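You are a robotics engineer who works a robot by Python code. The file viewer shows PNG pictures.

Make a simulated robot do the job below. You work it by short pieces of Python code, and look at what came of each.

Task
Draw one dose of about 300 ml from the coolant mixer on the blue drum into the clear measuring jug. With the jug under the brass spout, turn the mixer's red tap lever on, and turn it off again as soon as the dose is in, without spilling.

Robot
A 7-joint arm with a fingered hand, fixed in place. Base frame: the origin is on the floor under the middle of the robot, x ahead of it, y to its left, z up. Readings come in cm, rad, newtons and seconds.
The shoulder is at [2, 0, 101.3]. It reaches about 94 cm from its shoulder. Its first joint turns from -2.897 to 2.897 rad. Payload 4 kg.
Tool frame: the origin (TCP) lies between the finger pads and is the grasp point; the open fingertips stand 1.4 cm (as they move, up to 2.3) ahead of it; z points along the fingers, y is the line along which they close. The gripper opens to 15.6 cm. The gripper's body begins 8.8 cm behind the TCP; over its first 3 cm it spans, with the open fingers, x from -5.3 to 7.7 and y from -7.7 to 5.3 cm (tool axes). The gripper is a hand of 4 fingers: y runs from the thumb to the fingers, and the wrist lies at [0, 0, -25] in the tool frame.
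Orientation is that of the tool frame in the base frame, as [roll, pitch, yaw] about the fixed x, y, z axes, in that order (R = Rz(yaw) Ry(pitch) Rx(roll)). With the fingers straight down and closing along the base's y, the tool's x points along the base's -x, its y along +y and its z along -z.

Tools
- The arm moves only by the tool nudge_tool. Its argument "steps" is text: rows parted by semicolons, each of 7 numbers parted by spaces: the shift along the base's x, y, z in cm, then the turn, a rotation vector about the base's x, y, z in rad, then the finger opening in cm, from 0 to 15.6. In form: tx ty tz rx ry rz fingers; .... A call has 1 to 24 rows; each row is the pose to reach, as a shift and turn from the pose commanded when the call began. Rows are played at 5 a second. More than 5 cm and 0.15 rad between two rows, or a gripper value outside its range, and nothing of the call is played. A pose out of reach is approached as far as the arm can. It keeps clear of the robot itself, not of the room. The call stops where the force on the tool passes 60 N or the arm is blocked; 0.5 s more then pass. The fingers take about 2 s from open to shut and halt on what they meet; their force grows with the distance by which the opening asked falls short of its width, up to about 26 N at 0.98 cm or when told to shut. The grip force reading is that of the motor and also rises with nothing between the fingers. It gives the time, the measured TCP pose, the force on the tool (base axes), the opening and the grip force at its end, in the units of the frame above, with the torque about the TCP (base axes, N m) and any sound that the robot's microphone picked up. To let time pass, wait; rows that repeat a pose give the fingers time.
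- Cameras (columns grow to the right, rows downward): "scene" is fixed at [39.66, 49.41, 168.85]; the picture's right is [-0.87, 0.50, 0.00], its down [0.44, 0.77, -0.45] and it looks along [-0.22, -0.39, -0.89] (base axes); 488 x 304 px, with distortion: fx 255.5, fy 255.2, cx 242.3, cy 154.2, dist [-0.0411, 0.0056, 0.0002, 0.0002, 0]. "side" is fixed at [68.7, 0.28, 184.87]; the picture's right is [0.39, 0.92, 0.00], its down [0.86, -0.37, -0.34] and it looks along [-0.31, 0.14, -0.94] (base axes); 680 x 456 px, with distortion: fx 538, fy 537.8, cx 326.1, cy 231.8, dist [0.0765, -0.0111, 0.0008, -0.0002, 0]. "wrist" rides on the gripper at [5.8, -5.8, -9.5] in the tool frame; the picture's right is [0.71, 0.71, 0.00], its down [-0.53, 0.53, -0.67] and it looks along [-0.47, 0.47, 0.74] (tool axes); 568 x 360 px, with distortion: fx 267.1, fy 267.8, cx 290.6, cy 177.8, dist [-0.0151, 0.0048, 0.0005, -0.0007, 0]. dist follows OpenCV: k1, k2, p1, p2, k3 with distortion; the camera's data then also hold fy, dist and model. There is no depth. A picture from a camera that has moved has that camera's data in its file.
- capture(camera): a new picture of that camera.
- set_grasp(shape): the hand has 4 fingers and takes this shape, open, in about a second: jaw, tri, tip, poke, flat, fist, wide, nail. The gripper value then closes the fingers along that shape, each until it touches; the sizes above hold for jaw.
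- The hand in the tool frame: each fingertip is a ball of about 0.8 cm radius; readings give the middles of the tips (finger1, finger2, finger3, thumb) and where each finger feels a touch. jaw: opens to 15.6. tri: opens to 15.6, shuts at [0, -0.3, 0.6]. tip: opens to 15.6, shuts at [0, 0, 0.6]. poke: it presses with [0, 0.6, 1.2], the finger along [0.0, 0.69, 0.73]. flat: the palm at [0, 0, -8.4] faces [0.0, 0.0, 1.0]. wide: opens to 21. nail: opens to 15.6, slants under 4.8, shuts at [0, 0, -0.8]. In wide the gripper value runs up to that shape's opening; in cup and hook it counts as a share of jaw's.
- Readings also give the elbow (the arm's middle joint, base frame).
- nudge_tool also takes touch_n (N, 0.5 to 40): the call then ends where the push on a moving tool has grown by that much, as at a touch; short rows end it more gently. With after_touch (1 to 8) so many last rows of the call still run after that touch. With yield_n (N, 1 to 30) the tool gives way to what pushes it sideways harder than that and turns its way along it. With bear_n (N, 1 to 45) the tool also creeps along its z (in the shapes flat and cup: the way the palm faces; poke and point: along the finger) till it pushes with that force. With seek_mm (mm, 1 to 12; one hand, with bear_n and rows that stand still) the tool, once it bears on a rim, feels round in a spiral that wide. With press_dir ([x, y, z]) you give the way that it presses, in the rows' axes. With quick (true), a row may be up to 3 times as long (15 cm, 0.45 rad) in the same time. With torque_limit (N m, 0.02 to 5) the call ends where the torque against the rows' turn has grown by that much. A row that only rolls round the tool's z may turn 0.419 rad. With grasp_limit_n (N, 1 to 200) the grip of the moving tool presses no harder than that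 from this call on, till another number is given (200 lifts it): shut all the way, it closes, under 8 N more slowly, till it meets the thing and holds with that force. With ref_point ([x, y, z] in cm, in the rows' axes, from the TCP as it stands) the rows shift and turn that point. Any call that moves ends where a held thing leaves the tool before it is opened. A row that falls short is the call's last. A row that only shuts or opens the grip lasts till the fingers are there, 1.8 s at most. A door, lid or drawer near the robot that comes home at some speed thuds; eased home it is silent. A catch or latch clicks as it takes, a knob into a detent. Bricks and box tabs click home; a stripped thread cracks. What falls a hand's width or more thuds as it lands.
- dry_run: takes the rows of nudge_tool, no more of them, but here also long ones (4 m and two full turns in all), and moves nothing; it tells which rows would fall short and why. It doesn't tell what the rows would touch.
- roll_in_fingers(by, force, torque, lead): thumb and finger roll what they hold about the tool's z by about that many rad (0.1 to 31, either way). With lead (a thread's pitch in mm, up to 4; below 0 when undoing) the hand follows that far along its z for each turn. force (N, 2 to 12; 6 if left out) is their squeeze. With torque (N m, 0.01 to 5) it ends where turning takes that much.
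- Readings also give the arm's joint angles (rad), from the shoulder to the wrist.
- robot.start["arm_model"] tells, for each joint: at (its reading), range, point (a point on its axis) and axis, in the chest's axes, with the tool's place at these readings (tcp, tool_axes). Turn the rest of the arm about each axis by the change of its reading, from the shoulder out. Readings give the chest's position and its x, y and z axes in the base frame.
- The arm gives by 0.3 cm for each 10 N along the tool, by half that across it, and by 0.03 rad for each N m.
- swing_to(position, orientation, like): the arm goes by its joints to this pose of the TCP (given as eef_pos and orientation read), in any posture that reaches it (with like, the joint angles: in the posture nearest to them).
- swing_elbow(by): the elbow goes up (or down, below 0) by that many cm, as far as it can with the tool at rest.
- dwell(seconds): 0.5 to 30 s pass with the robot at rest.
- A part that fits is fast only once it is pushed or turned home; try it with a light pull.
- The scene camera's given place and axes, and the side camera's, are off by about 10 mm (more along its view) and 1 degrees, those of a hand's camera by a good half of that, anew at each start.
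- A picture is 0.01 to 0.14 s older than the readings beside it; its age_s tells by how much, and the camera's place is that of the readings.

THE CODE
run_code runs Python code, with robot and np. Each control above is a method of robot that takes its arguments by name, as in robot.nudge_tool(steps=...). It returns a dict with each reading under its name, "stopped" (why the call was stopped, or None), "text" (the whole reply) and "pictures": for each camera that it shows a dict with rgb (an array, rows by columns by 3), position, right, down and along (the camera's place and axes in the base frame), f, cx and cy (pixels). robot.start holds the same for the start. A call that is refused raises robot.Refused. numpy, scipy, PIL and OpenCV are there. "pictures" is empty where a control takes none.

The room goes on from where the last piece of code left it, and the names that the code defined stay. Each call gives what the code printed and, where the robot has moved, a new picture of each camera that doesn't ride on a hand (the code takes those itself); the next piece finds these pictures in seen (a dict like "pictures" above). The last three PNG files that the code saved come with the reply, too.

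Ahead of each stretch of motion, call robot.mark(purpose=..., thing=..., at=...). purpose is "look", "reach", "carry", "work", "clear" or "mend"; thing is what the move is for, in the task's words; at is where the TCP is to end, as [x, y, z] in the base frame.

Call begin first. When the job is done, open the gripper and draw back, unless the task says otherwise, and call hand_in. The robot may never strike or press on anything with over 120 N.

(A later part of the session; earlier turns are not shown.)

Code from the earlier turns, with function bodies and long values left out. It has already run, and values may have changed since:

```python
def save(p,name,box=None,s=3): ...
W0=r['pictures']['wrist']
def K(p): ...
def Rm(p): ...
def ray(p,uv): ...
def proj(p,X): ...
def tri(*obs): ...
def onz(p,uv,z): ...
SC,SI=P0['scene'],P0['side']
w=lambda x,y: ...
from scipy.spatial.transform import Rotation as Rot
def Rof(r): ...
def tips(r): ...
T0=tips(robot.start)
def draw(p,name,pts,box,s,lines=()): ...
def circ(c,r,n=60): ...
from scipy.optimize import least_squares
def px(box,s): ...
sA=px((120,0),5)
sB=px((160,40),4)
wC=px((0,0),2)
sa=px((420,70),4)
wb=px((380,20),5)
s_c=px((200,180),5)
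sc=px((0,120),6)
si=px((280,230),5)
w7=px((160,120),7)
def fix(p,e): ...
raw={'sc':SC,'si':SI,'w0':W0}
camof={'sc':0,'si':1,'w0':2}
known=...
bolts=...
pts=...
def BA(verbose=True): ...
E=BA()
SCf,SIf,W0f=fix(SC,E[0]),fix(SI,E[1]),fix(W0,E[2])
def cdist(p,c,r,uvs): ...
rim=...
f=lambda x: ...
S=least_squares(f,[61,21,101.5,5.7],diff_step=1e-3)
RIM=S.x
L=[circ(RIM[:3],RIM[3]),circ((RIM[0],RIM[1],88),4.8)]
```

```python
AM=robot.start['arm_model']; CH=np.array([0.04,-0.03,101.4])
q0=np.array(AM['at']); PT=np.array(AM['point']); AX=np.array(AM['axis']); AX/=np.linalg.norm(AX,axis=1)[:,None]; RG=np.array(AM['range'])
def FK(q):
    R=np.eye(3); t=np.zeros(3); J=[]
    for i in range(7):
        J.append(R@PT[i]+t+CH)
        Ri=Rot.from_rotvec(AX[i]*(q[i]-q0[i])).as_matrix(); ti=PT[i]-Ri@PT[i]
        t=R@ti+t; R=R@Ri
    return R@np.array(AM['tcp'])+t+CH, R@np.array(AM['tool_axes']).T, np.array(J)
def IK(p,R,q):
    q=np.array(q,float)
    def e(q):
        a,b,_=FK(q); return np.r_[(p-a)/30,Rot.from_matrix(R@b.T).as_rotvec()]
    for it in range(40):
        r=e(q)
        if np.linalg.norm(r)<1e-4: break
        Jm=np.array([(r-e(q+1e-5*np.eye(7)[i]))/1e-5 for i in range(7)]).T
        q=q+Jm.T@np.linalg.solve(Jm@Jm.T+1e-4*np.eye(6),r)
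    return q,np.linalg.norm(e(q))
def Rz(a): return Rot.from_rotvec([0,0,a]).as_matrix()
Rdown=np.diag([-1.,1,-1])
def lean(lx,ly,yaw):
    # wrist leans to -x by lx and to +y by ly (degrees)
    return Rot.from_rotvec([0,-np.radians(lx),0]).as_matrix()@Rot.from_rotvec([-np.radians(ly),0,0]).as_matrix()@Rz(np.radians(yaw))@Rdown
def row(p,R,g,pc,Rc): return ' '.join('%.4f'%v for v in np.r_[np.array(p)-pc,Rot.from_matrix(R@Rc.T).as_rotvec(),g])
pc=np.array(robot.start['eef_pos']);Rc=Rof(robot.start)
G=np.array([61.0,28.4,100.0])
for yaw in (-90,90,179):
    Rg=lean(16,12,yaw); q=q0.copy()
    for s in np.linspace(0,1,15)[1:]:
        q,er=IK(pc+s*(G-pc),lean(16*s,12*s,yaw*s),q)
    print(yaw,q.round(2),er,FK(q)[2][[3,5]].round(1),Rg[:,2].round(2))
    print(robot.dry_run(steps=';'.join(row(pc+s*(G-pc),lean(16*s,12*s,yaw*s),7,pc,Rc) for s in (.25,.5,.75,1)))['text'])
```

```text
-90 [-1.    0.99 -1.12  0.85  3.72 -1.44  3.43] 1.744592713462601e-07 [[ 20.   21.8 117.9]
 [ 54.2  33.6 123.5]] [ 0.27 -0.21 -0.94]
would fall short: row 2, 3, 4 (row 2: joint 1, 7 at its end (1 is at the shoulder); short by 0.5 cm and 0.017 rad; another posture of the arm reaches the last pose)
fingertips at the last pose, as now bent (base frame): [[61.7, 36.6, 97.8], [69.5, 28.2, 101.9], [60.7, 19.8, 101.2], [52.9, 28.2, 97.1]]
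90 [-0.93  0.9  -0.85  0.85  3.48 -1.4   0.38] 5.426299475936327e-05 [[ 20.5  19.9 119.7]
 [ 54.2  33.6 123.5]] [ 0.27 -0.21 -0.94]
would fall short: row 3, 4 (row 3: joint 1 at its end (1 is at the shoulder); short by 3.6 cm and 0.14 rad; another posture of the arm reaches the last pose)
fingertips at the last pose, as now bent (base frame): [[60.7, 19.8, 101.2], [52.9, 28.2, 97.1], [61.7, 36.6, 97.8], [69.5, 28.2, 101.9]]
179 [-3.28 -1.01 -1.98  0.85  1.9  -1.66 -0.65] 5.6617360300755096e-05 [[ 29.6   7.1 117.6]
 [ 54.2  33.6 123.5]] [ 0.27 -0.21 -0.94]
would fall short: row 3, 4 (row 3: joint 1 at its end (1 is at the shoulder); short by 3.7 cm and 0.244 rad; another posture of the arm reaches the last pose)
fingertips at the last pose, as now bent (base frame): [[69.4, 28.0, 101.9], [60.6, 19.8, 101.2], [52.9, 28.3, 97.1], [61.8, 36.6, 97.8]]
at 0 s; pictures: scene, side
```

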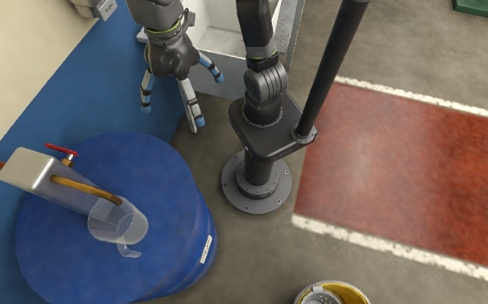

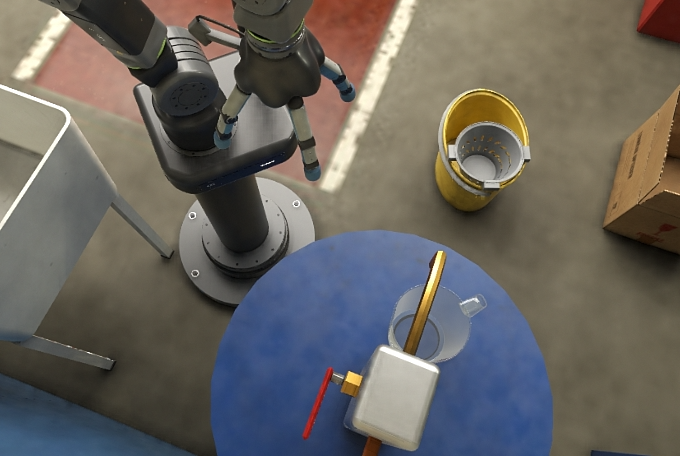

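```python
def IKfix(p,R,q,k,val):
    q=np.array(q,float); q[k]=val; idx=[i for i in range(7) if i!=k]
    def e(x):
        qq=q.copy(); qq[idx]=x; a,b,_=FK(qq); return np.r_[(p-a)/30,Rot.from_matrix(R@b.T).as_rotvec()]
    S=least_squares(e,q[idx],method='lm'); q[idx]=S.x; q=(q+np.pi)%(2*np.pi)-np.pi
    return q,np.linalg.norm(S.fun)
def marg(q): return min((q-RG[:,0]).min(),(RG[:,1]-q).min())
for yaw in (-90,90,180):
  print('yaw',yaw)
  for q3 in (-1.2,-.8,.5,.8,1.2,1.6):
    q,er=IKfix(G,lean(16,12,yaw),[-.5,1,q3,.85,np.pi-q3,-1.5,2.3-np.radians(yaw)],2,q3)
    print(q.round(2),round(er,4),round(marg(q),2),FK(q)[2][3].round(1))
U=np.array([-1,1,0])/2**.5; V=np.array([1,1,0])/2**.5; Z=np.array([0,0,1.])
PIV=np.array([62.5,3.2,109.6])
RL=np.c_[-U,-Z,V]; print(np.linalg.det(RL))
for th in (0,45,90,-45,-90):
  Rt=Rot.from_rotvec(np.cross(-U,Z)*np.radians(th)).as_matrix()
  print('lever',th)
  for q3 in (-1.6,-1.2,-.8,-.4,0,.4,.8,1.2,1.6):
    q,er=IKfix(PIV+Rt@(-5.5*U),Rt@RL,[.4+q3/2,.7,q3,1.5,-1.5,-1.3,0],2,q3)
    print(q.round(2),round(er,4),round(marg(q),2),FK(q)[2][3].round(1))
```

```text
yaw -90
[-1.02  1.02 -1.2   0.85 -2.48 -1.46 -2.88] 0.0 0.12 [ 20.   22.4 117.3]
[-0.91  0.88 -0.8   0.85 -2.85 -1.4  -2.75] 0.0 0.01 [ 20.6  19.5 120. ]
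[-0.35  0.82  0.5   0.85  2.44 -1.47 -2.37] 0.0 0.42 [ 25.9  10.5 121.3]
[-0.23  0.88  0.8   0.85  2.21 -1.54 -2.3 ] 0.0 0.46 [ 27.5   8.8 120. ]
[-0.13  1.02  1.2   0.85  1.87 -1.67 -2.24] 0.0 0.33 [ 29.8   7.  117.3]
[-0.09  1.2   1.6   0.85  1.48 -1.84 -2.22] 0.0 0.17 [ 31.9   6.5 113.2]
yaw 90
[-1.02  1.02 -1.2   0.85 -2.48 -1.46  0.26] 0.0 0.38 [ 20.   22.4 117.3]
[-0.91  0.88 -0.8   0.85 -2.85 -1.4   0.39] 0.0 0.01 [ 20.6  19.5 120. ]
[-0.35  0.82  0.5   0.85  2.44 -1.47  0.77] 0.0 0.42 [ 25.9  10.5 121.2]
[-0.23  0.88  0.8   0.85  2.21 -1.54  0.84] 0.0 0.46 [ 27.5   8.8 120. ]
[-0.13  1.02  1.2   0.85  1.87 -1.67  0.9 ] 0.0 0.33 [ 29.8   7.  117.3]
[-0.09  1.2   1.6   0.85  1.48 -1.84  0.92] 0.0 0.17 [ 31.9   6.5 113.2]
yaw 180
[-1.02  1.02 -1.2   0.85 -2.48 -1.46 -1.31] 0.0 0.38 [ 19.9  22.4 117.3]
[-0.91  0.88 -0.8   0.85 -2.85 -1.4  -1.18] 0.0 0.01 [ 20.6  19.5 120. ]
[-0.35  0.82  0.5   0.85  2.44 -1.47 -0.8 ] 0.0 0.42 [ 25.9  10.5 121.3]
[-0.23  0.88  0.8   0.85  2.21 -1.54 -0.73] 0.0 0.46 [ 27.5   8.8 120. ]
[-0.13  1.02  1.2   0.85  1.87 -1.67 -0.67] 0.0 0.33 [ 29.8   7.  117.3]
[-0.09  1.2   1.6   0.85  1.48 -1.84 -0.65] 0.0 0.17 [ 31.9   6.5 113.2]
0.9999999999999999
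lever 0
[-0.56  1.34 -1.6   1.72 -0.23 -1.95 -1.58] 0.0 0.06 [ 30.9  13.6 108.9]
[-0.47  0.89 -1.2   1.72 -0.75 -1.75 -1.96] 0.0 0.26 [ 26.9   8.8 120.9]
[-0.24  0.64 -0.8   1.72 -1.03 -1.54 -2.13] 0.0 0.47 [ 23.5   2.5 126.1]
[ 0.06  0.52 -0.4   1.72 -1.19 -1.38 -2.21] 0.0 0.63 [ 21.2  -2.6 127.9]
[ 0.37  0.49  0.    1.72 -1.32 -1.24 -2.25] 0.0 0.75 [ 19.4  -6.9 128.3]
[ 0.69  0.52  0.4   1.72 -1.44 -1.1  -2.28] 0.0 0.72 [ 17.8 -11.2 127.9]
[ 0.99  0.64  0.8   1.72 -1.61 -0.93 -2.29] 0.0 0.71 [ 16.  -16.5 126.1]
[ 1.22  0.89  1.2   1.72 -1.93 -0.66 -2.22] 0.0 0.78 [ 14.2 -23.4 120.9]
[1.31 1.34 1.6  1.72 0.25 0.37 1.56] 0.0 0.59 [ 13.9 -29.7 108.9]
lever 45
[-0.61  1.19 -1.6   1.75 -0.39 -1.92 -2.4 ] 0.0 0.09 [ 28.9  14.3 113.5]
[-1.9  -1.65 -1.2   1.75 -0.89  0.48  1.72] 0.0 -0.19 [ 15.8 -29.7 100.1]
[-0.27  0.52 -0.8   1.75 -1.09 -1.47 -2.87] 0.0 0.13 [ 20.5   2.4 128.4]
[ 0.03  0.42 -0.4   1.75 -1.23 -1.33 -2.93] 0.0 0.07 [ 18.4  -2.  129.7]
[ 0.36  0.4   0.    1.75 -1.33 -1.22 -2.97] 0.0 0.03 [ 17.   -5.7 130. ]
[ 0.69  0.42  0.4   1.75 -1.44 -1.1  -2.99] 0.0 0.01 [ 15.7  -9.4 129.7]
[ 1.    0.52  0.8   1.75 -1.57 -0.95 -3.01] 0.0 -0.0 [ 14.3 -14.  128.4]
[ 1.24  0.74  1.2   1.75 -1.83 -0.71 -2.96] 0.0 0.04 [ 12.8 -20.7 124.4]
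[ 1.34  1.19  1.6   1.75 -2.67 -0.38 -2.46] 0.0 0.19 [ 12.7 -28.6 113.5]
lever 90
[ 2.65 -1.18 -1.6  -1.43 -0.37  1.75  0.08] 0.0 -1.47 [ 26.9  17.4 113.6]
[-0.63  0.57 -1.2   1.87 -0.98 -1.57  2.69] 0.0 0.31 [ 19.2   8.3 128.1]
[-0.36  0.37 -0.8   1.87 -1.15 -1.39  2.59] 0.0 0.41 [ 16.4   2.4 130.8]
[-0.02  0.3  -0.4   1.87 -1.24 -1.28  2.55] 0.0 0.46 [ 14.9  -1.2 131.5]
[ 0.33  0.28  0.    1.87 -1.31 -1.19  2.52] 0.0 0.48 [ 13.9  -4.  131.7]
[ 0.68  0.3   0.4   1.87 -1.38 -1.1   2.5 ] 0.0 0.51 [ 13.   -6.9 131.5]
[ 1.01  0.37  0.8   1.87 -1.47 -0.98  2.47] 0.0 0.53 [ 11.9 -10.7 130.8]
[ 1.29  0.57  1.2   1.87 -1.65 -0.77  2.47] 0.0 0.53 [ 10.6 -17.  128.1]
[ 1.4   1.05  1.6   1.87 -2.31 -0.36  2.79] 0.0 0.21 [ 10.5 -27.2 117.7]
lever -45
[-0.6   1.46 -1.6   1.8  -0.12 -1.98 -0.78] 0.0 0.03 [ 30.8  15.3 105.2]
[-0.51  0.95 -1.2   1.8  -0.68 -1.8  -1.23] 0.0 0.21 [ 27.6  10.4 119.1]
[-0.27  0.68 -0.8   1.8  -0.98 -1.58 -1.43] 0.0 0.43 [ 24.4   3.4 125.2]
[ 0.04  0.55 -0.4   1.8  -1.15 -1.41 -1.53] 0.0 0.6 [ 22.1  -2.2 127.3]
[ 0.36  0.52  0.    1.8  -1.27 -1.26 -1.58] 0.0 0.74 [ 20.2  -6.9 127.8]
[ 0.69  0.55  0.4   1.8  -1.4  -1.12 -1.62] 0.0 0.77 [ 18.5 -11.7 127.3]
[ 0.99  0.68  0.8   1.8  -1.56 -0.92 -1.64] 0.0 0.77 [ 16.5 -17.4 125.2]
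[ 1.24  0.95  1.2   1.8  -1.88 -0.63 -1.58] 0.0 0.77 [ 14.3 -24.7 119.1]
[ 1.33  1.46  1.6   1.8  -3.03 -0.31 -0.78] 0.0 -0.17 [ 13.4 -30.5 105.2]
lever -90
[-0.72  1.5  -1.6   1.94 -0.07 -2.01  0.  ] 0.0 -0.0 [ 29.   18.5 103.7]
[-0.61  0.92 -1.2   1.94 -0.69 -1.8  -0.53] 0.0 0.2 [ 25.9  12.4 120.2]
[-0.34  0.62 -0.8   1.94 -0.97 -1.57 -0.74] 0.0 0.44 [ 22.8   4.5 126.4]
[-0.02  0.5  -0.4   1.94 -1.11 -1.41 -0.83] 0.0 0.6 [ 20.7  -1.2 128.3]
[ 0.33  0.47  0.    1.94 -1.22 -1.27 -0.89] 0.0 0.62 [ 19.1  -5.8 128.8]
[ 0.67  0.5   0.4   1.94 -1.32 -1.13 -0.94] 0.0 0.62 [ 17.6 -10.5 128.3]
[ 1.    0.62  0.8   1.94 -1.45 -0.94 -0.98] 0.0 0.62 [ 15.8 -16.3 126.4]
[ 1.26  0.91  1.2   1.94 -1.7  -0.63 -0.98] 0.0 0.62 [ 13.4 -24.4 120.2]
[ 1.37  1.5   1.6   1.94 -3.08 -0.21  0.01] 0.0 -0.21 [ 12.2 -31.1 103.7]
at 0 s; pictures: none, as the robot has not moved
```

```python
def seg(a,b,n=12): return np.linspace(a,b,n)
SPT=np.array([54.87,22.65,111.6]);BEND=np.array([54.8,22.8,116.4])
spout=np.r_[seg(SPT,BEND),seg(BEND,np.array([64.8,12.8,117.5]),20)]
MC=np.array([68.3,9.2,0])
def dmix(X):
    d=X-MC; a=np.abs(d@U)-4.8; b=np.abs(d@V)-3.8; c=X[:,2]-119.5
    return np.linalg.norm(np.maximum(np.c_[a,b,c],0),axis=1)
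def handpts(p,R,g,tipshape=False):
    r=g/2+.8; o=[]
    for k,d in enumerate([(1,0),(0,1),(-1,0),(0,-1)]):
        rr,zz=(11.4,-1.2) if (tipshape and k%2==0) else (r,.6)
        mid=max((rr+4)/2+1.5,rr*.9)
        for a,z in list(seg((rr,zz),(mid,-4),5))+list(seg((mid,-4),(4,-8.5),5)): o.append([d[0]*a,d[1]*a,z,1.1])
    for z in (-11,-13,-16,-19,-22,-25): o.append([0,0,z,5.5])
    o+=[[5.8,-5.8,-10.5,3],[5,-5,-14,2.5]]
    o=np.array(o); return p+o[:,:3]@R.T,o[:,3]
def clear(q,g,tipshape=False):
    p,R,J=FK(q); H,r=handpts(p,R,g,tipshape)
    A=seg(J[3],J[5],12); 
    ds=lambda X:np.linalg.norm(X[:,None]-spout[None],axis=2).min(1)-.8
    return np.round([(ds(H)-r).min(),(ds(A)-5.5).min(),(dmix(H)-r).min(),(H[:,2]-r).min()],1)
Rg=lean(16,12,180)
PRE=np.array([45,37,112.]); Rpre=lean(12,9,180)
qpre,er=IKfix(PRE,Rpre,[-.35,.82,.6,1,2.4,-1.5,-.8],2,.6);print(qpre.round(2),er)
for s in np.linspace(0,1,11):
    q=q0+s*(qpre-q0);p,R,J=FK(q);print(p.round(1),R[:,2].round(2),clear(q,15.6))
path=[(PRE,Rpre,15.6),((49,36.5,111),lean(13,10,180),12),((53,35,109.8),lean(14,11,180),9),((56.5,32.5,108.2),Rg,6.5),((59.4,29.66,105.6),Rg,6.5),(G,Rg,6.5),(G+[-6.1,1.7,.8],Rg,3)]
q=qpre
for p,R,g in path:
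    q,er=IKfix(np.array(p),R,q,2,.6);print(p,q.round(2),round(er,4),clear(q,g))
```

```text
[-0.52  0.6   0.6   0.87  2.55 -1.75 -0.62] 7.070581155651356e-16
[ 31.7  10.7 123.9] [ 0. -0. -1.] [ 18.2  35.4  21.1 122.2]
[ 31.7  13.6 125.9] [ 0.11 -0.07 -0.99] [ 17.1  37.4  22.9 123.3]
[ 31.9  16.9 126.9] [ 0.2  -0.13 -0.97] [ 17.2  38.5  25.9 123.3]
[ 32.5  20.5 127.1] [ 0.27 -0.19 -0.94] [ 18.4  38.8  24.7 122.6]
[ 33.4  24.  126.3] [ 0.32 -0.23 -0.92] [ 16.7  38.3  24.7 121.4]
[ 34.7  27.4 124.8] [ 0.34 -0.26 -0.9 ] [ 14.8  37.1  26.2 120.2]
[ 36.3  30.4 122.6] [ 0.35 -0.27 -0.9 ] [ 14.9  35.2  26.2 117.9]
[ 38.2  32.9 120.1] [ 0.33 -0.26 -0.9 ] [ 12.1  32.8  24.5 114.9]
[ 40.3  34.9 117.3] [ 0.31 -0.25 -0.92] [  9.5  29.8  24.1 112.3]
[ 42.6  36.3 114.6] [ 0.26 -0.21 -0.94] [ 10.   26.3  24.1 110.2]
[ 45.  37. 112.] [ 0.21 -0.16 -0.97] [  9.6  22.4  24.3 108.5]
[ 45.  37. 112.] [-0.52  0.6   0.6   0.87  2.55 -1.75 -0.62] 0.0 [  9.6  22.4  24.3 108.5]
(49, 36.5, 111) [-0.53  0.71  0.6   0.72  2.46 -1.78 -0.69] 0.0 [  7.4  19.3  22.3 107.8]
(53, 35, 109.8) [-0.53  0.81  0.6   0.59  2.39 -1.79 -0.76] 0.0 [  5.5  16.   19.5 106.8]
(56.5, 32.5, 108.2) [-0.46  0.82  0.6   0.62  2.36 -1.72 -0.8 ] 0.0 [  3.3  12.9  16.1 105.4]
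(59.4, 29.66, 105.6) [-0.38  0.83  0.6   0.69  2.36 -1.64 -0.82] 0.0 [  2.2   9.   12.1 102.8]
[ 61.   28.4 100. ] [-0.31  0.84  0.6   0.85  2.37 -1.49 -0.78] 0.0 [ 2.4  4.6 10.1 97.2]
[ 54.9  30.1 100.8] [-0.31  0.67  0.6   1.12  2.43 -1.44 -0.65] 0.0 [ 3.9  9.4 16.7 98.5]
at 0 s; pictures: none, as the robot has not moved
```

```python
def eul(R): return [float(v) for v in Rot.from_matrix(R).as_euler('xyz')]
def show(r): print({k:r[k] for k in ('t','stopped','eef_pos','orientation','ft_force','ft_torque','grip_width','grip_force','fingertips','joint angles','elbow') if k in r})
Rg=lean(17,12,180)
PRE=np.array([45,37,110.5]); Rpre=lean(16,10,180)
qpre,er=IKfix(PRE,Rpre,qpre,2,.6);print(qpre.round(2),er,min(clear(q0+s*(qpre-q0),15.6)[0] for s in np.linspace(0,1,21)))
robot.mark(purpose='reach',thing='clear measuring jug',at=G.tolist())
r=robot.swing_to(position=PRE.tolist(),orientation=eul(Rpre),like=[float(v) for v in qpre]); print(r['text'])
pc,Rc=PRE.copy(),Rpre.copy(); R1=r
W1=robot.capture(camera='wrist')['pictures']['wrist']; save(W1,'w1.png',s=2)
```

```text
[-0.51  0.55  0.6   1.01  2.51 -1.65 -0.56] 9.058375095551128e-16 8.6
t: 4.3
eef_pos: [44.93, 37.01, 110.51]
orientation: [2.965, -0.277, 0.0]
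ft_force: [-0.4, 0.2, -0.5]
ft_torque: [0.02, 0.0, 0.01]
grip_width: 15.59
grip_force: 0.1
shape: jaw
fingertips: [[8.59, -0.05, 0.6], [-0.02, 8.59, 0.53], [-8.64, -0.03, 0.6], [0.02, -8.62, 0.59]]
joint angles: [-0.515, 0.552, 0.592, 1.005, 2.515, -1.66, -0.569]
elbow: [18.13, 11.49, 127.4]
chest position: [0.04, -0.03, 101.4]
chest axes: [[1.0, 0.0, 0.0], [0.0, 1.0, 0.0], [0.0, 0.0, 1.0]]
at 4 s; pictures: scene, side, w1.png
```

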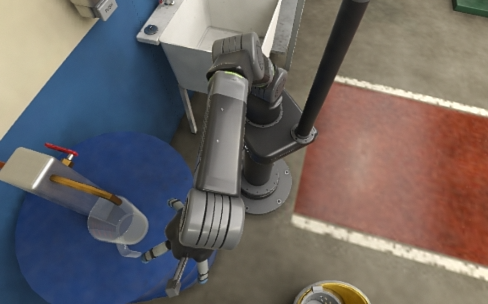

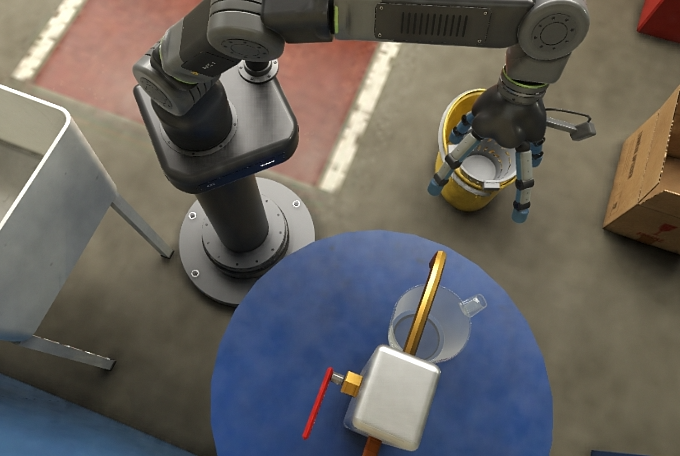

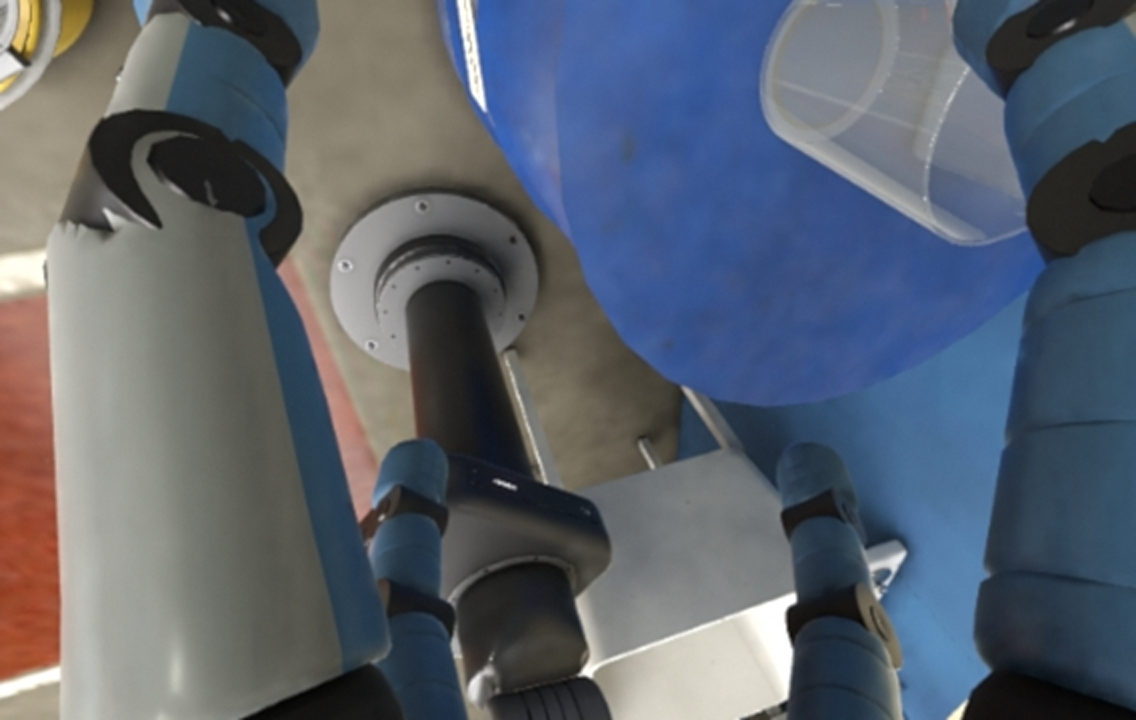

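```python
T1=tips(R1);print(T1.round(2)); S1=dict(seen)
draw(fix(seen['scene'],E[0]),'a.png',T1,(100,190,250,304),7)
draw(fix(seen['side'],E[1]),'b.png',T1,(410,70,610,240),5)
draw(fix(W1,E[2]),'c.png',[[39.84,14.07,88.16],[48.75,28.04,88.23]]+[[-.12+21.38*np.cos(.76+k*np.pi/3),21.38*np.sin(.76+k*np.pi/3),5.14] for k in range(6)],(140,0,568,240),3,[circ(RIM[:3],RIM[3]),circ((RIM[0],RIM[1],88),4.9)])
def rows(L): return ';'.join(row(p,R,g,pc,Rc) for p,R,g in L)
def slerp(A,B,s): return Rot.from_rotvec(Rot.from_matrix(B@A.T).as_rotvec()*s).as_matrix()@A
HOV=G-6*Rg[:,2];print(HOV)
def bez(a,b,c,s): return (1-s)**2*np.array(a)+2*s*(1-s)*np.array(b)+s*s*np.array(c)
L=[(bez(PRE,(56.5,33.5,109.5),HOV,s),slerp(Rpre,Rg,s),max(6.5,15.6-9.1*s/.6)) for s in (.06,.15,.26,.38,.5,.62,.74,.86,.95,1)]
print(robot.dry_run(steps=rows(L+[(G,Rg,6.5),(G+[-6.1,1.7,.8],Rg,6.5)]))['text'])
```

```text
[[ 53.36  36.95 112.28]
 [ 44.64  28.46 111.45]
 [ 36.78  36.93 107.57]
 [ 45.52  45.39 108.5 ]]
[ 59.28410391  29.64747014 105.61244322]
every row is in reach
fingertips at the last pose, as now bent (base frame): [[63.3, 30.0, 102.8], [54.5, 21.6, 101.9], [46.8, 30.0, 97.7], [55.6, 38.4, 98.5]]
at 4 s; pictures: scene, side, a.png, b.png, c.png
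```

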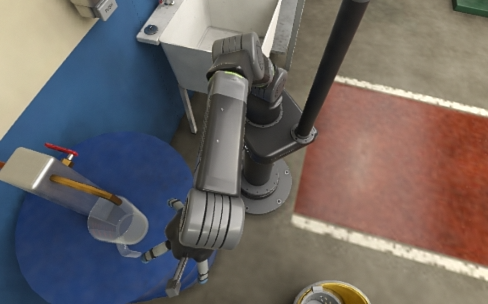

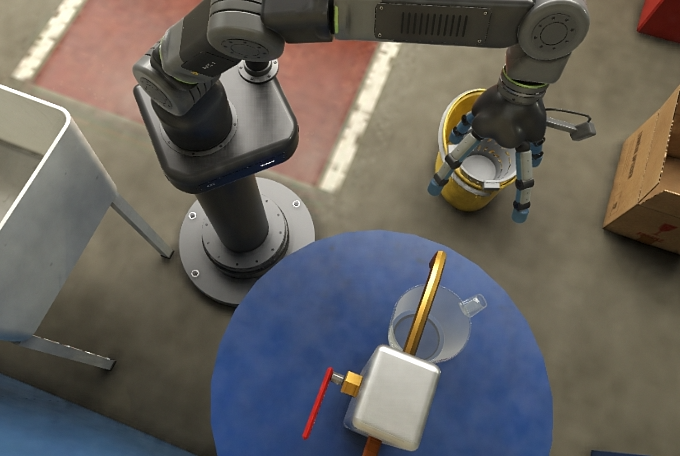

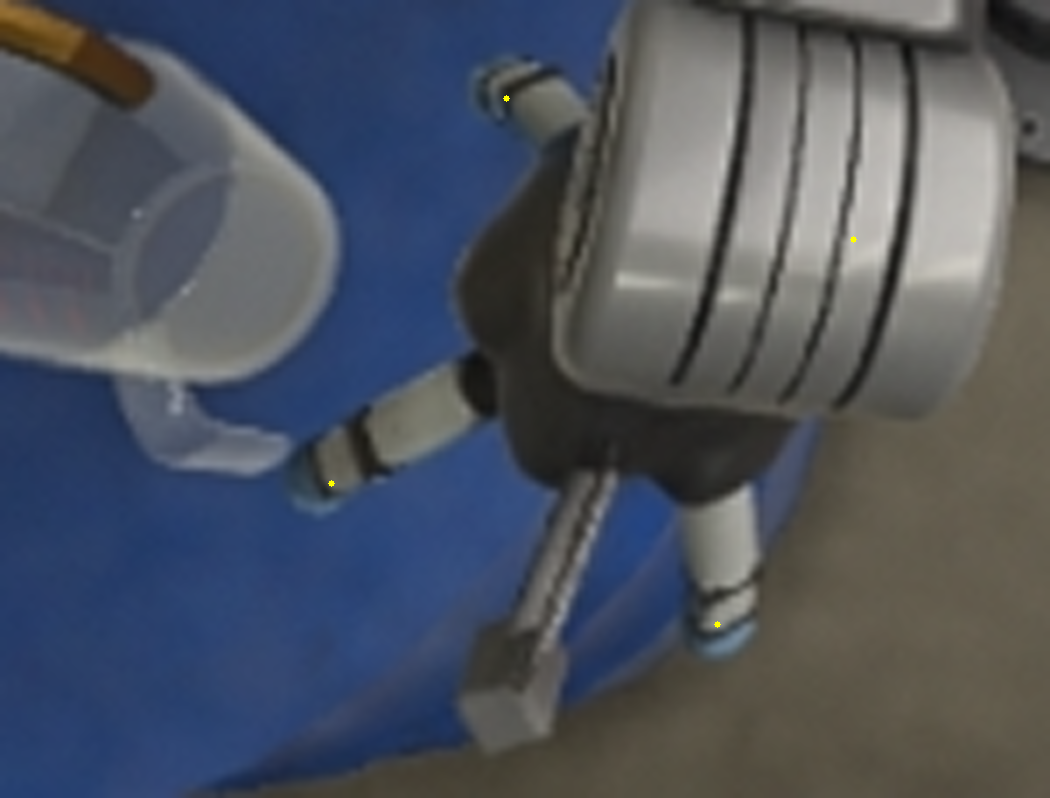

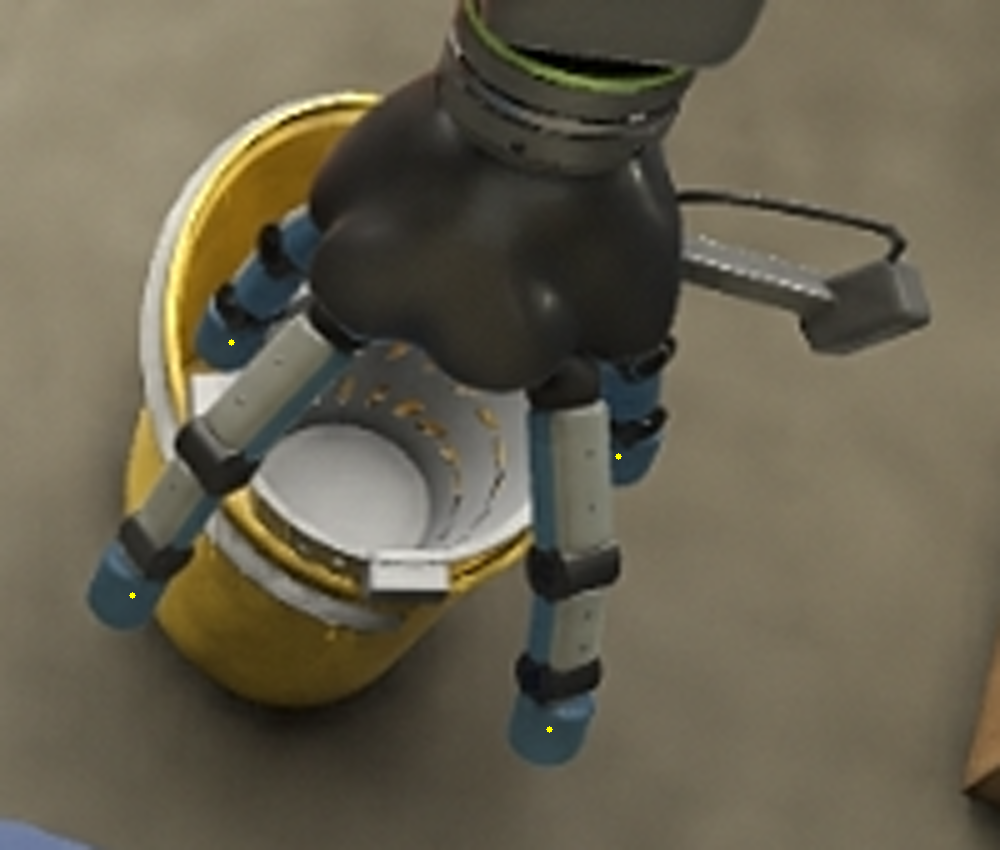

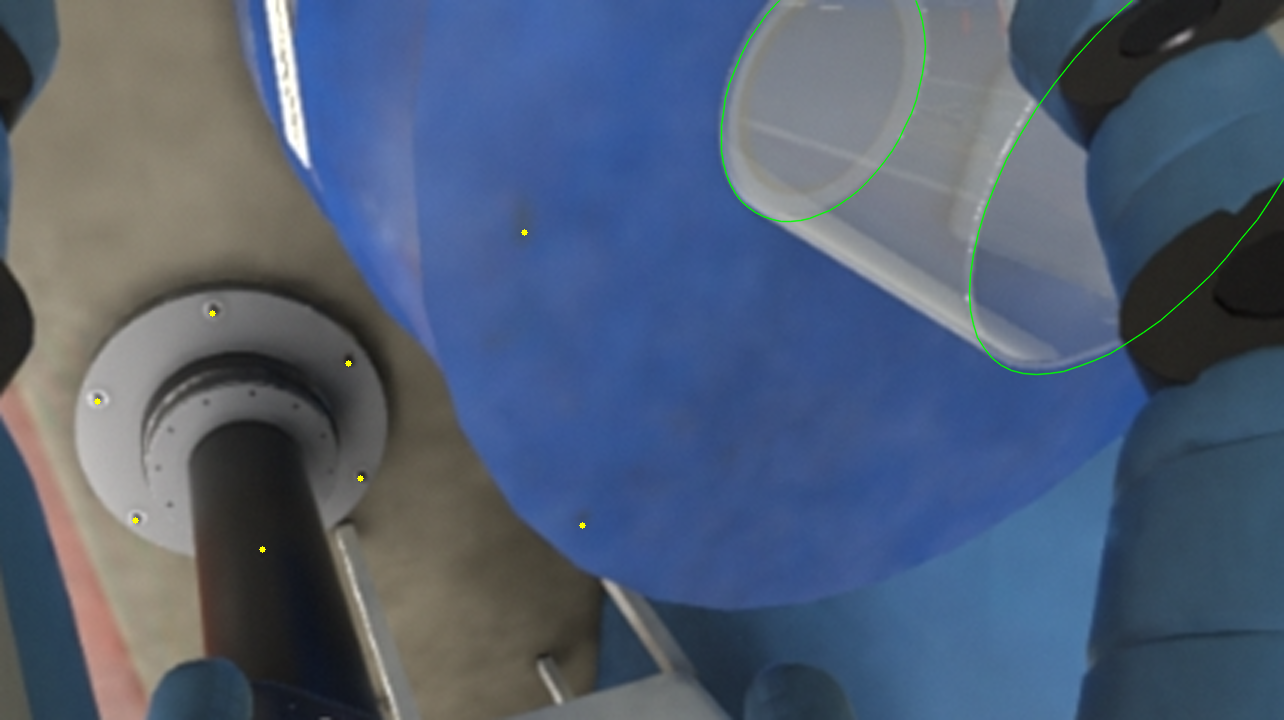

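```python
def go(L,**kw):
    global pc,Rc
    r=robot.nudge_tool(steps=rows(L),**kw)
    if r['stopped'] is None: pc,Rc=np.array(L[-1][0],float),L[-1][1].copy()
    else: pc,Rc=np.array(r['eef_pos']),Rof(r)
    return r
r=go(L);print(r['text']);R2=r
W2=fix(robot.capture(camera='wrist')['pictures']['wrist'],E[2])
HB=[np.array([[59.9,26.7,101.3],[59.9,30.6,101.3],[62.1,30.6,101.3],[62.1,26.7,101.3]]),np.array([[59.9,30.6,101.3],[59.9,30.6,91],[62.1,30.6,91],[62.1,30.6,101.3]])]
draw(W2,'c.png',tips(r),(0,0,568,360),2,HB+[circ(RIM[:3],RIM[3])[:40],circ((RIM[0],RIM[1],88),4.9)])
draw(fix(r['pictures']['side'],E[1]),'b.png',tips(r),(360,160,600,380),4,HB)
```

```text
t: 6.9
eef_pos: [59.37, 29.74, 105.52]
orientation: [2.939, -0.296, -0.002]
ft_force: [-0.4, -0.2, -0.7]
ft_torque: [0.01, 0.04, 0.01]
grip_width: 6.27
grip_force: 0.0
shape: jaw
fingertips: [[4.01, 0.02, 0.73], [0.06, 4.01, 0.72], [-4.0, -0.01, 0.69], [-0.03, -4.08, 0.61]]
joint angles: [-0.386, 0.794, 0.543, 0.745, 2.414, -1.593, -0.817]
elbow: [24.98, 11.54, 121.76]
joints allow a turn about the tool's z of: [3.84, -2.269]
chest position: [0.04, -0.03, 101.4]
chest axes: [[1.0, 0.0, 0.0], [0.0, 1.0, 0.0], [0.0, 0.0, 1.0]]
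Traceback (most recent call last):
  File "code12", line 11, in <module>
    draw(fix(r['pictures']['side'],E[1]),'b.png',tips(r),(360,160,600,380),4,HB)
             ~~~~~~~~~~~~~^^^^^^^^
KeyError: 'side'
at 7 s; pictures: scene, side, c.png
```

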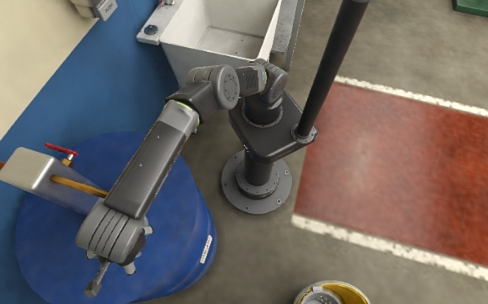

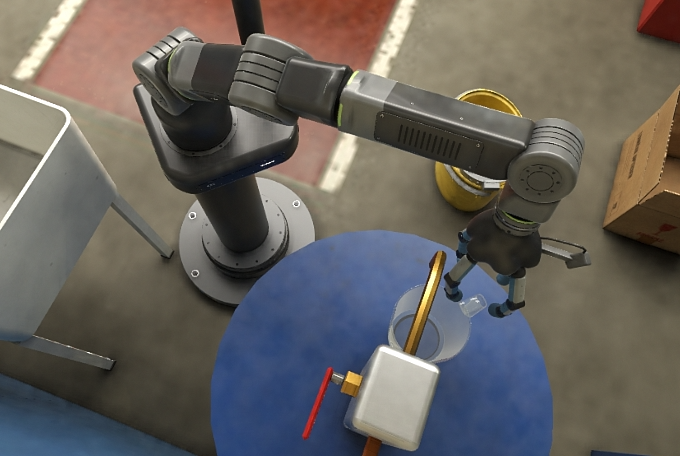

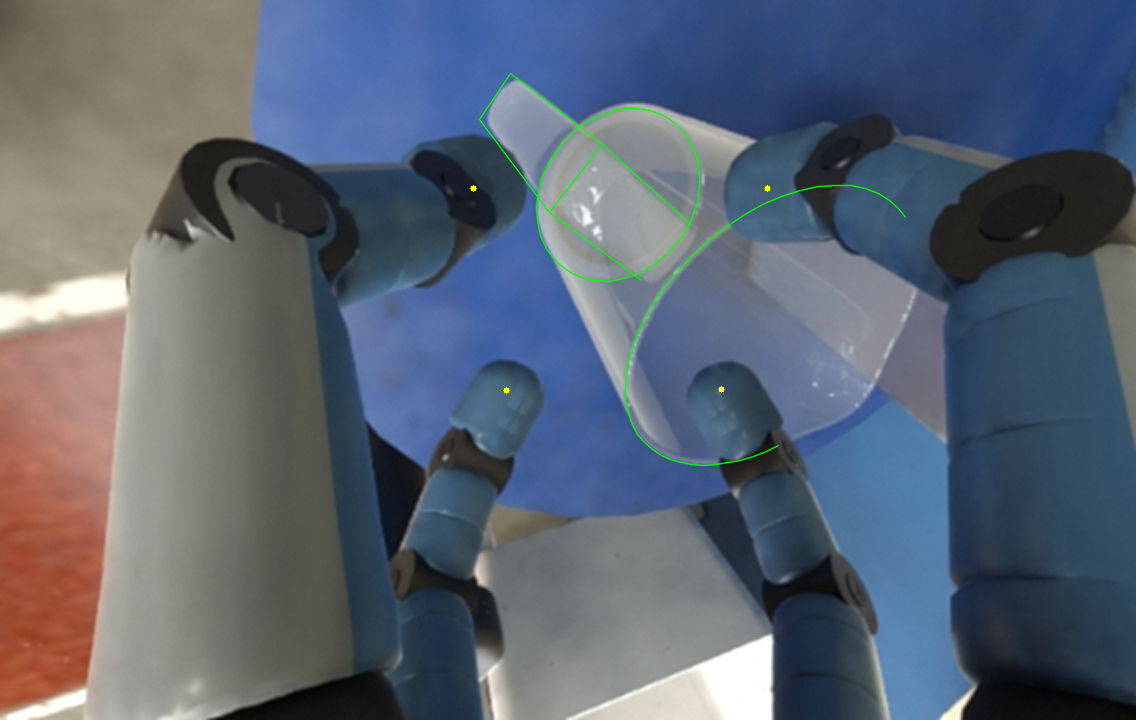

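```python
G=np.array([60.8,28.5,98.8])
robot.mark(purpose='reach',thing='clear measuring jug',at=G.tolist())
r=go([(HOV+(G-HOV)*s,Rg,6.5) for s in (.25,.5,.75,1)],touch_n=4);show(r)
def wshot(name,lines=(),box=(0,0,568,360),s=2,P=()):
    W=fix(robot.capture(camera='wrist')['pictures']['wrist'],E[2]); draw(W,name,P,box,s,lines); return W
W3=wshot('a.png',HB+[circ(RIM[:3],RIM[3])[:40],circ((RIM[0],RIM[1],88),4.9)])
if r['stopped'] is None:
    r=go([(G,Rg,0)],grasp_limit_n=7);print(r['text'])
    W4=wshot('b.png',HB+[circ(RIM[:3],RIM[3])[:40],circ((RIM[0],RIM[1],88),4.9)])
```

```text
{'t': 10.2, 'stopped': None, 'eef_pos': [60.75, 28.44, 98.84], 'orientation': [2.937, -0.296, -0.003], 'ft_force': [-0.7, -0.5, 0.1], 'ft_torque': [0.0, -0.03, 0.01], 'grip_width': 6.41, 'grip_force': 0.0, 'fingertips': [[4.06, 0.0, 0.59], [0.02, 4.08, 0.68], [-4.09, -0.05, 0.61], [-0.03, -4.08, 0.61]], 'joint angles': [-0.314, 0.805, 0.548, 0.927, 2.403, -1.428, -0.756], 'elbow': [25.93, 9.74, 121.66]}
t: 12.1
eef_pos: [60.74, 28.45, 98.86]
orientation: [2.939, -0.296, -0.002]
ft_force: [0.7, -0.5, -0.6]
mean force: [-0.04, -0.26, -0.08]
ft_torque: [-0.03, 0.0, -0.02]
grip_width: 3.6
grip_force: 0.0
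shape: jaw
fingertips: [[1.56, -0.05, 0.62], [0.02, 2.84, 0.71], [-1.55, -0.03, 0.69], [-0.05, -3.51, 0.68]]
touch: [-, [-0.11, 2.21, 0.5], -, -]
joint angles: [-0.314, 0.805, 0.548, 0.927, 2.403, -1.428, -0.757]
elbow: [25.93, 9.74, 121.66]
joints allow a turn about the tool's z of: [3.84, -2.269]
chest position: [0.04, -0.03, 101.4]
chest axes: [[1.0, 0.0, 0.0], [0.0, 1.0, 0.0], [0.0, 0.0, 1.0]]
at 12 s; pictures: scene, side, a.png, b.png
```

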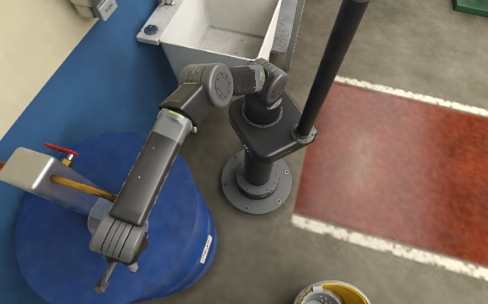

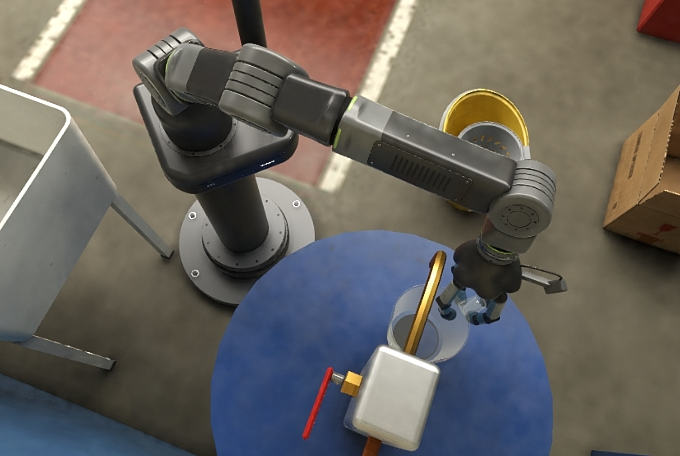

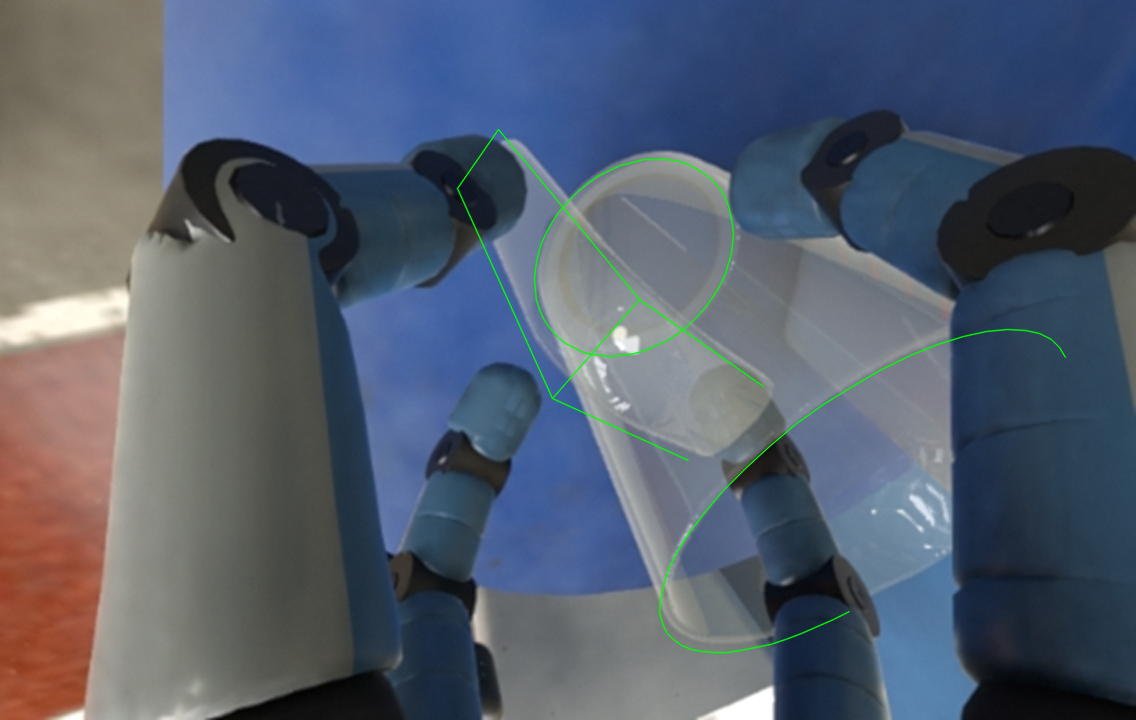

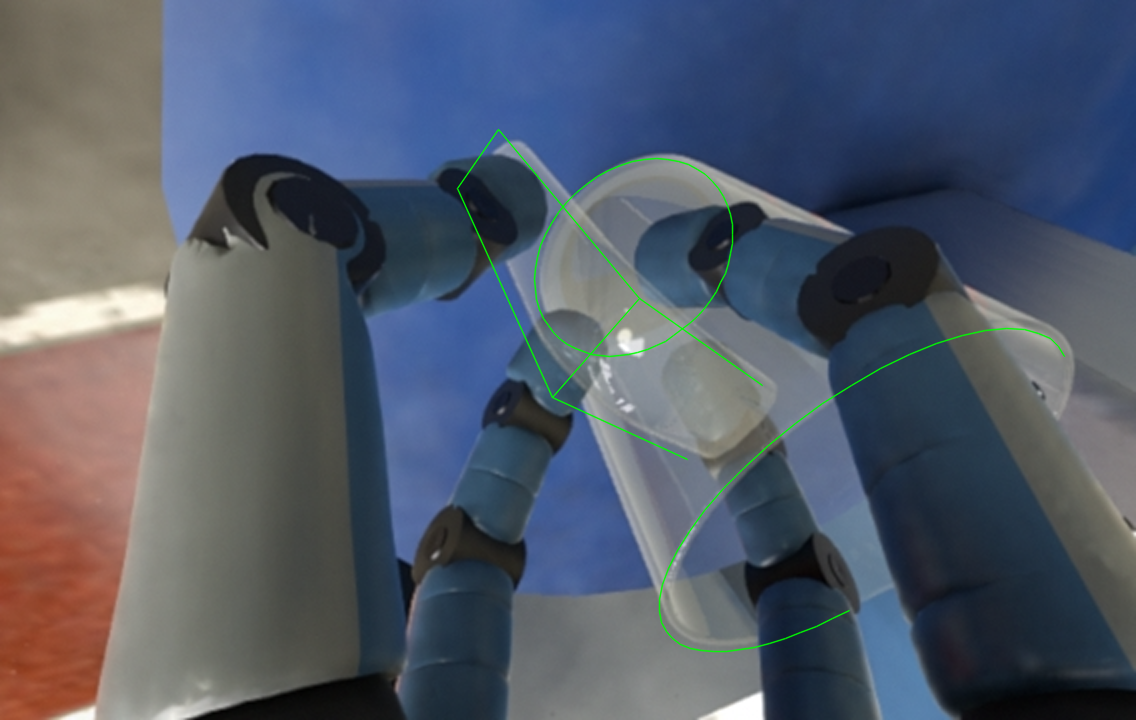

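```python
r=go([(G,Rg,0)]*6);print(r['text'])
W4=wshot('b.png',HB+[circ(RIM[:3],RIM[3])[:40],circ((RIM[0],RIM[1],88),4.9)])
```

```text
t: 14.3
eef_pos: [60.75, 28.46, 98.84]
orientation: [2.939, -0.296, -0.002]
ft_force: [0.9, 0.3, -0.1]
mean force: [0.16, 0.18, -0.1]
ft_torque: [0.0, 0.01, 0.02]
grip_width: 3.15
grip_force: 5.3
shape: jaw
fingertips: [[0.6, 0.07, 0.52], [-0.05, 2.68, 0.52], [-0.67, -0.02, 0.47], [-0.02, -3.35, 0.57]]
touch: [-, [-0.12, 2.19, 0.5], -, [0.02, -2.72, 0.71]]
joint angles: [-0.312, 0.805, 0.548, 0.927, 2.405, -1.426, -0.757]
elbow: [25.93, 9.74, 121.66]
joints allow a turn about the tool's z of: [3.84, -2.269]
chest position: [0.04, -0.03, 101.4]
chest axes: [[1.0, 0.0, 0.0], [0.0, 1.0, 0.0], [0.0, 0.0, 1.0]]
at 14 s; pictures: scene, side, b.png
```

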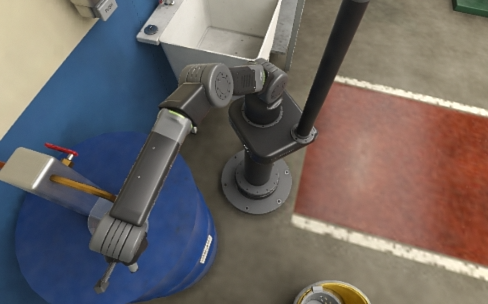

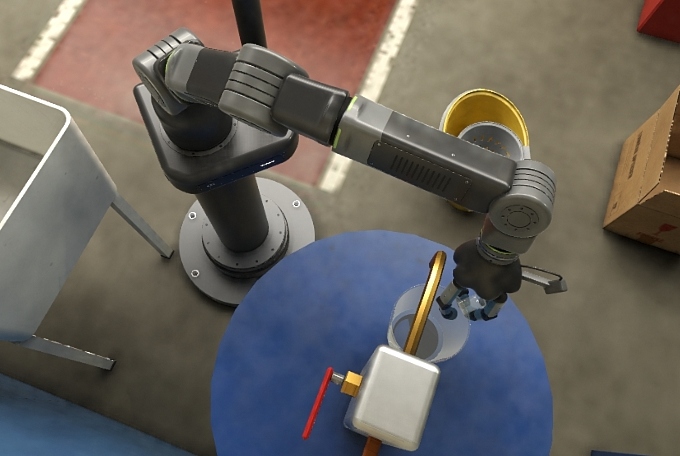

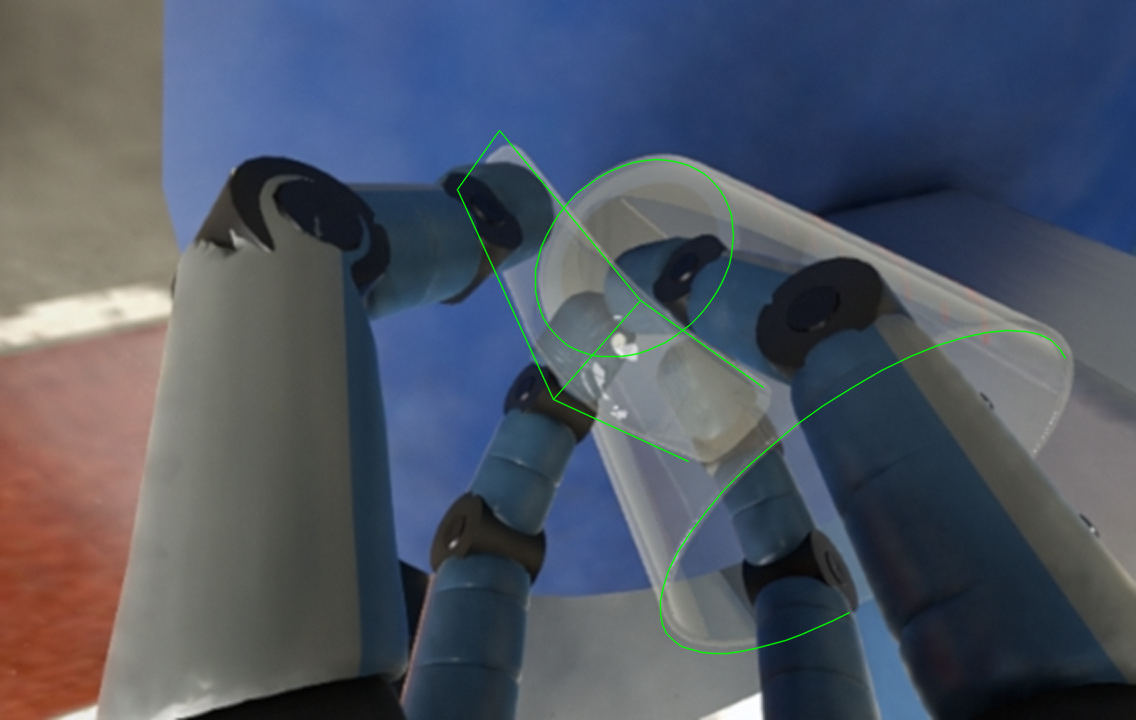

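```python
D=np.array([SPT[0]-RIM[0],SPT[1]-RIM[1],0]);print(D)
G2=G+D
robot.mark(purpose='carry',thing='clear measuring jug',at=G2.tolist())
L=[(G+D*s+Z*h,Rg,0) for s,h in [(0,.4),(.03,.9),(.15,1.3),(.35,1.5),(.6,1.5),(.82,1.3),(.96,.9),(1,.5),(1,.2),(1,0)]]
r=go(L,grasp_limit_n=10,touch_n=7);print(r['text'])
JC=RIM[:3]+D
W5=wshot('b.png',[h+D for h in HB]+[circ(JC,RIM[3])[:40],circ((JC[0],JC[1],88),4.9)])
s=fix(robot.capture(camera='side')['pictures']['side'],E[1])
draw(s,'a.png',[[SPT[0],SPT[1],88]],(360,220,520,370),6,[circ(JC,RIM[3]),circ((JC[0],JC[1],88),4.9)])
```

```text
[-6.08581106  1.74521212  0.        ]
t: 18.2
eef_pos: [54.75, 30.25, 98.7]
orientation: [2.933, -0.299, 0.002]
ft_force: [0.4, 0.1, -1.2]
ft_torque: [0.06, 0.01, -0.02]
grip_width: 3.12
grip_force: 9.8
shape: jaw
fingertips: [[0.6, 0.07, 0.52], [0.02, 2.66, 0.54], [-0.49, 0.02, 0.55], [-0.03, -3.17, 0.6]]
touch: [-, [0.0, 2.12, 0.52], -, [-0.08, -2.71, 0.67]]
joint angles: [-0.33, 0.653, 0.548, 1.183, 2.445, -1.367, -0.627]
elbow: [22.43, 9.15, 125.19]
joints allow a turn about the tool's z of: [3.84, -2.443]
chest position: [0.04, -0.03, 101.4]
chest axes: [[1.0, 0.0, 0.0], [0.0, 1.0, 0.0], [0.0, 0.0, 1.0]]
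at 18 s; pictures: scene, side, b.png, a.png
```

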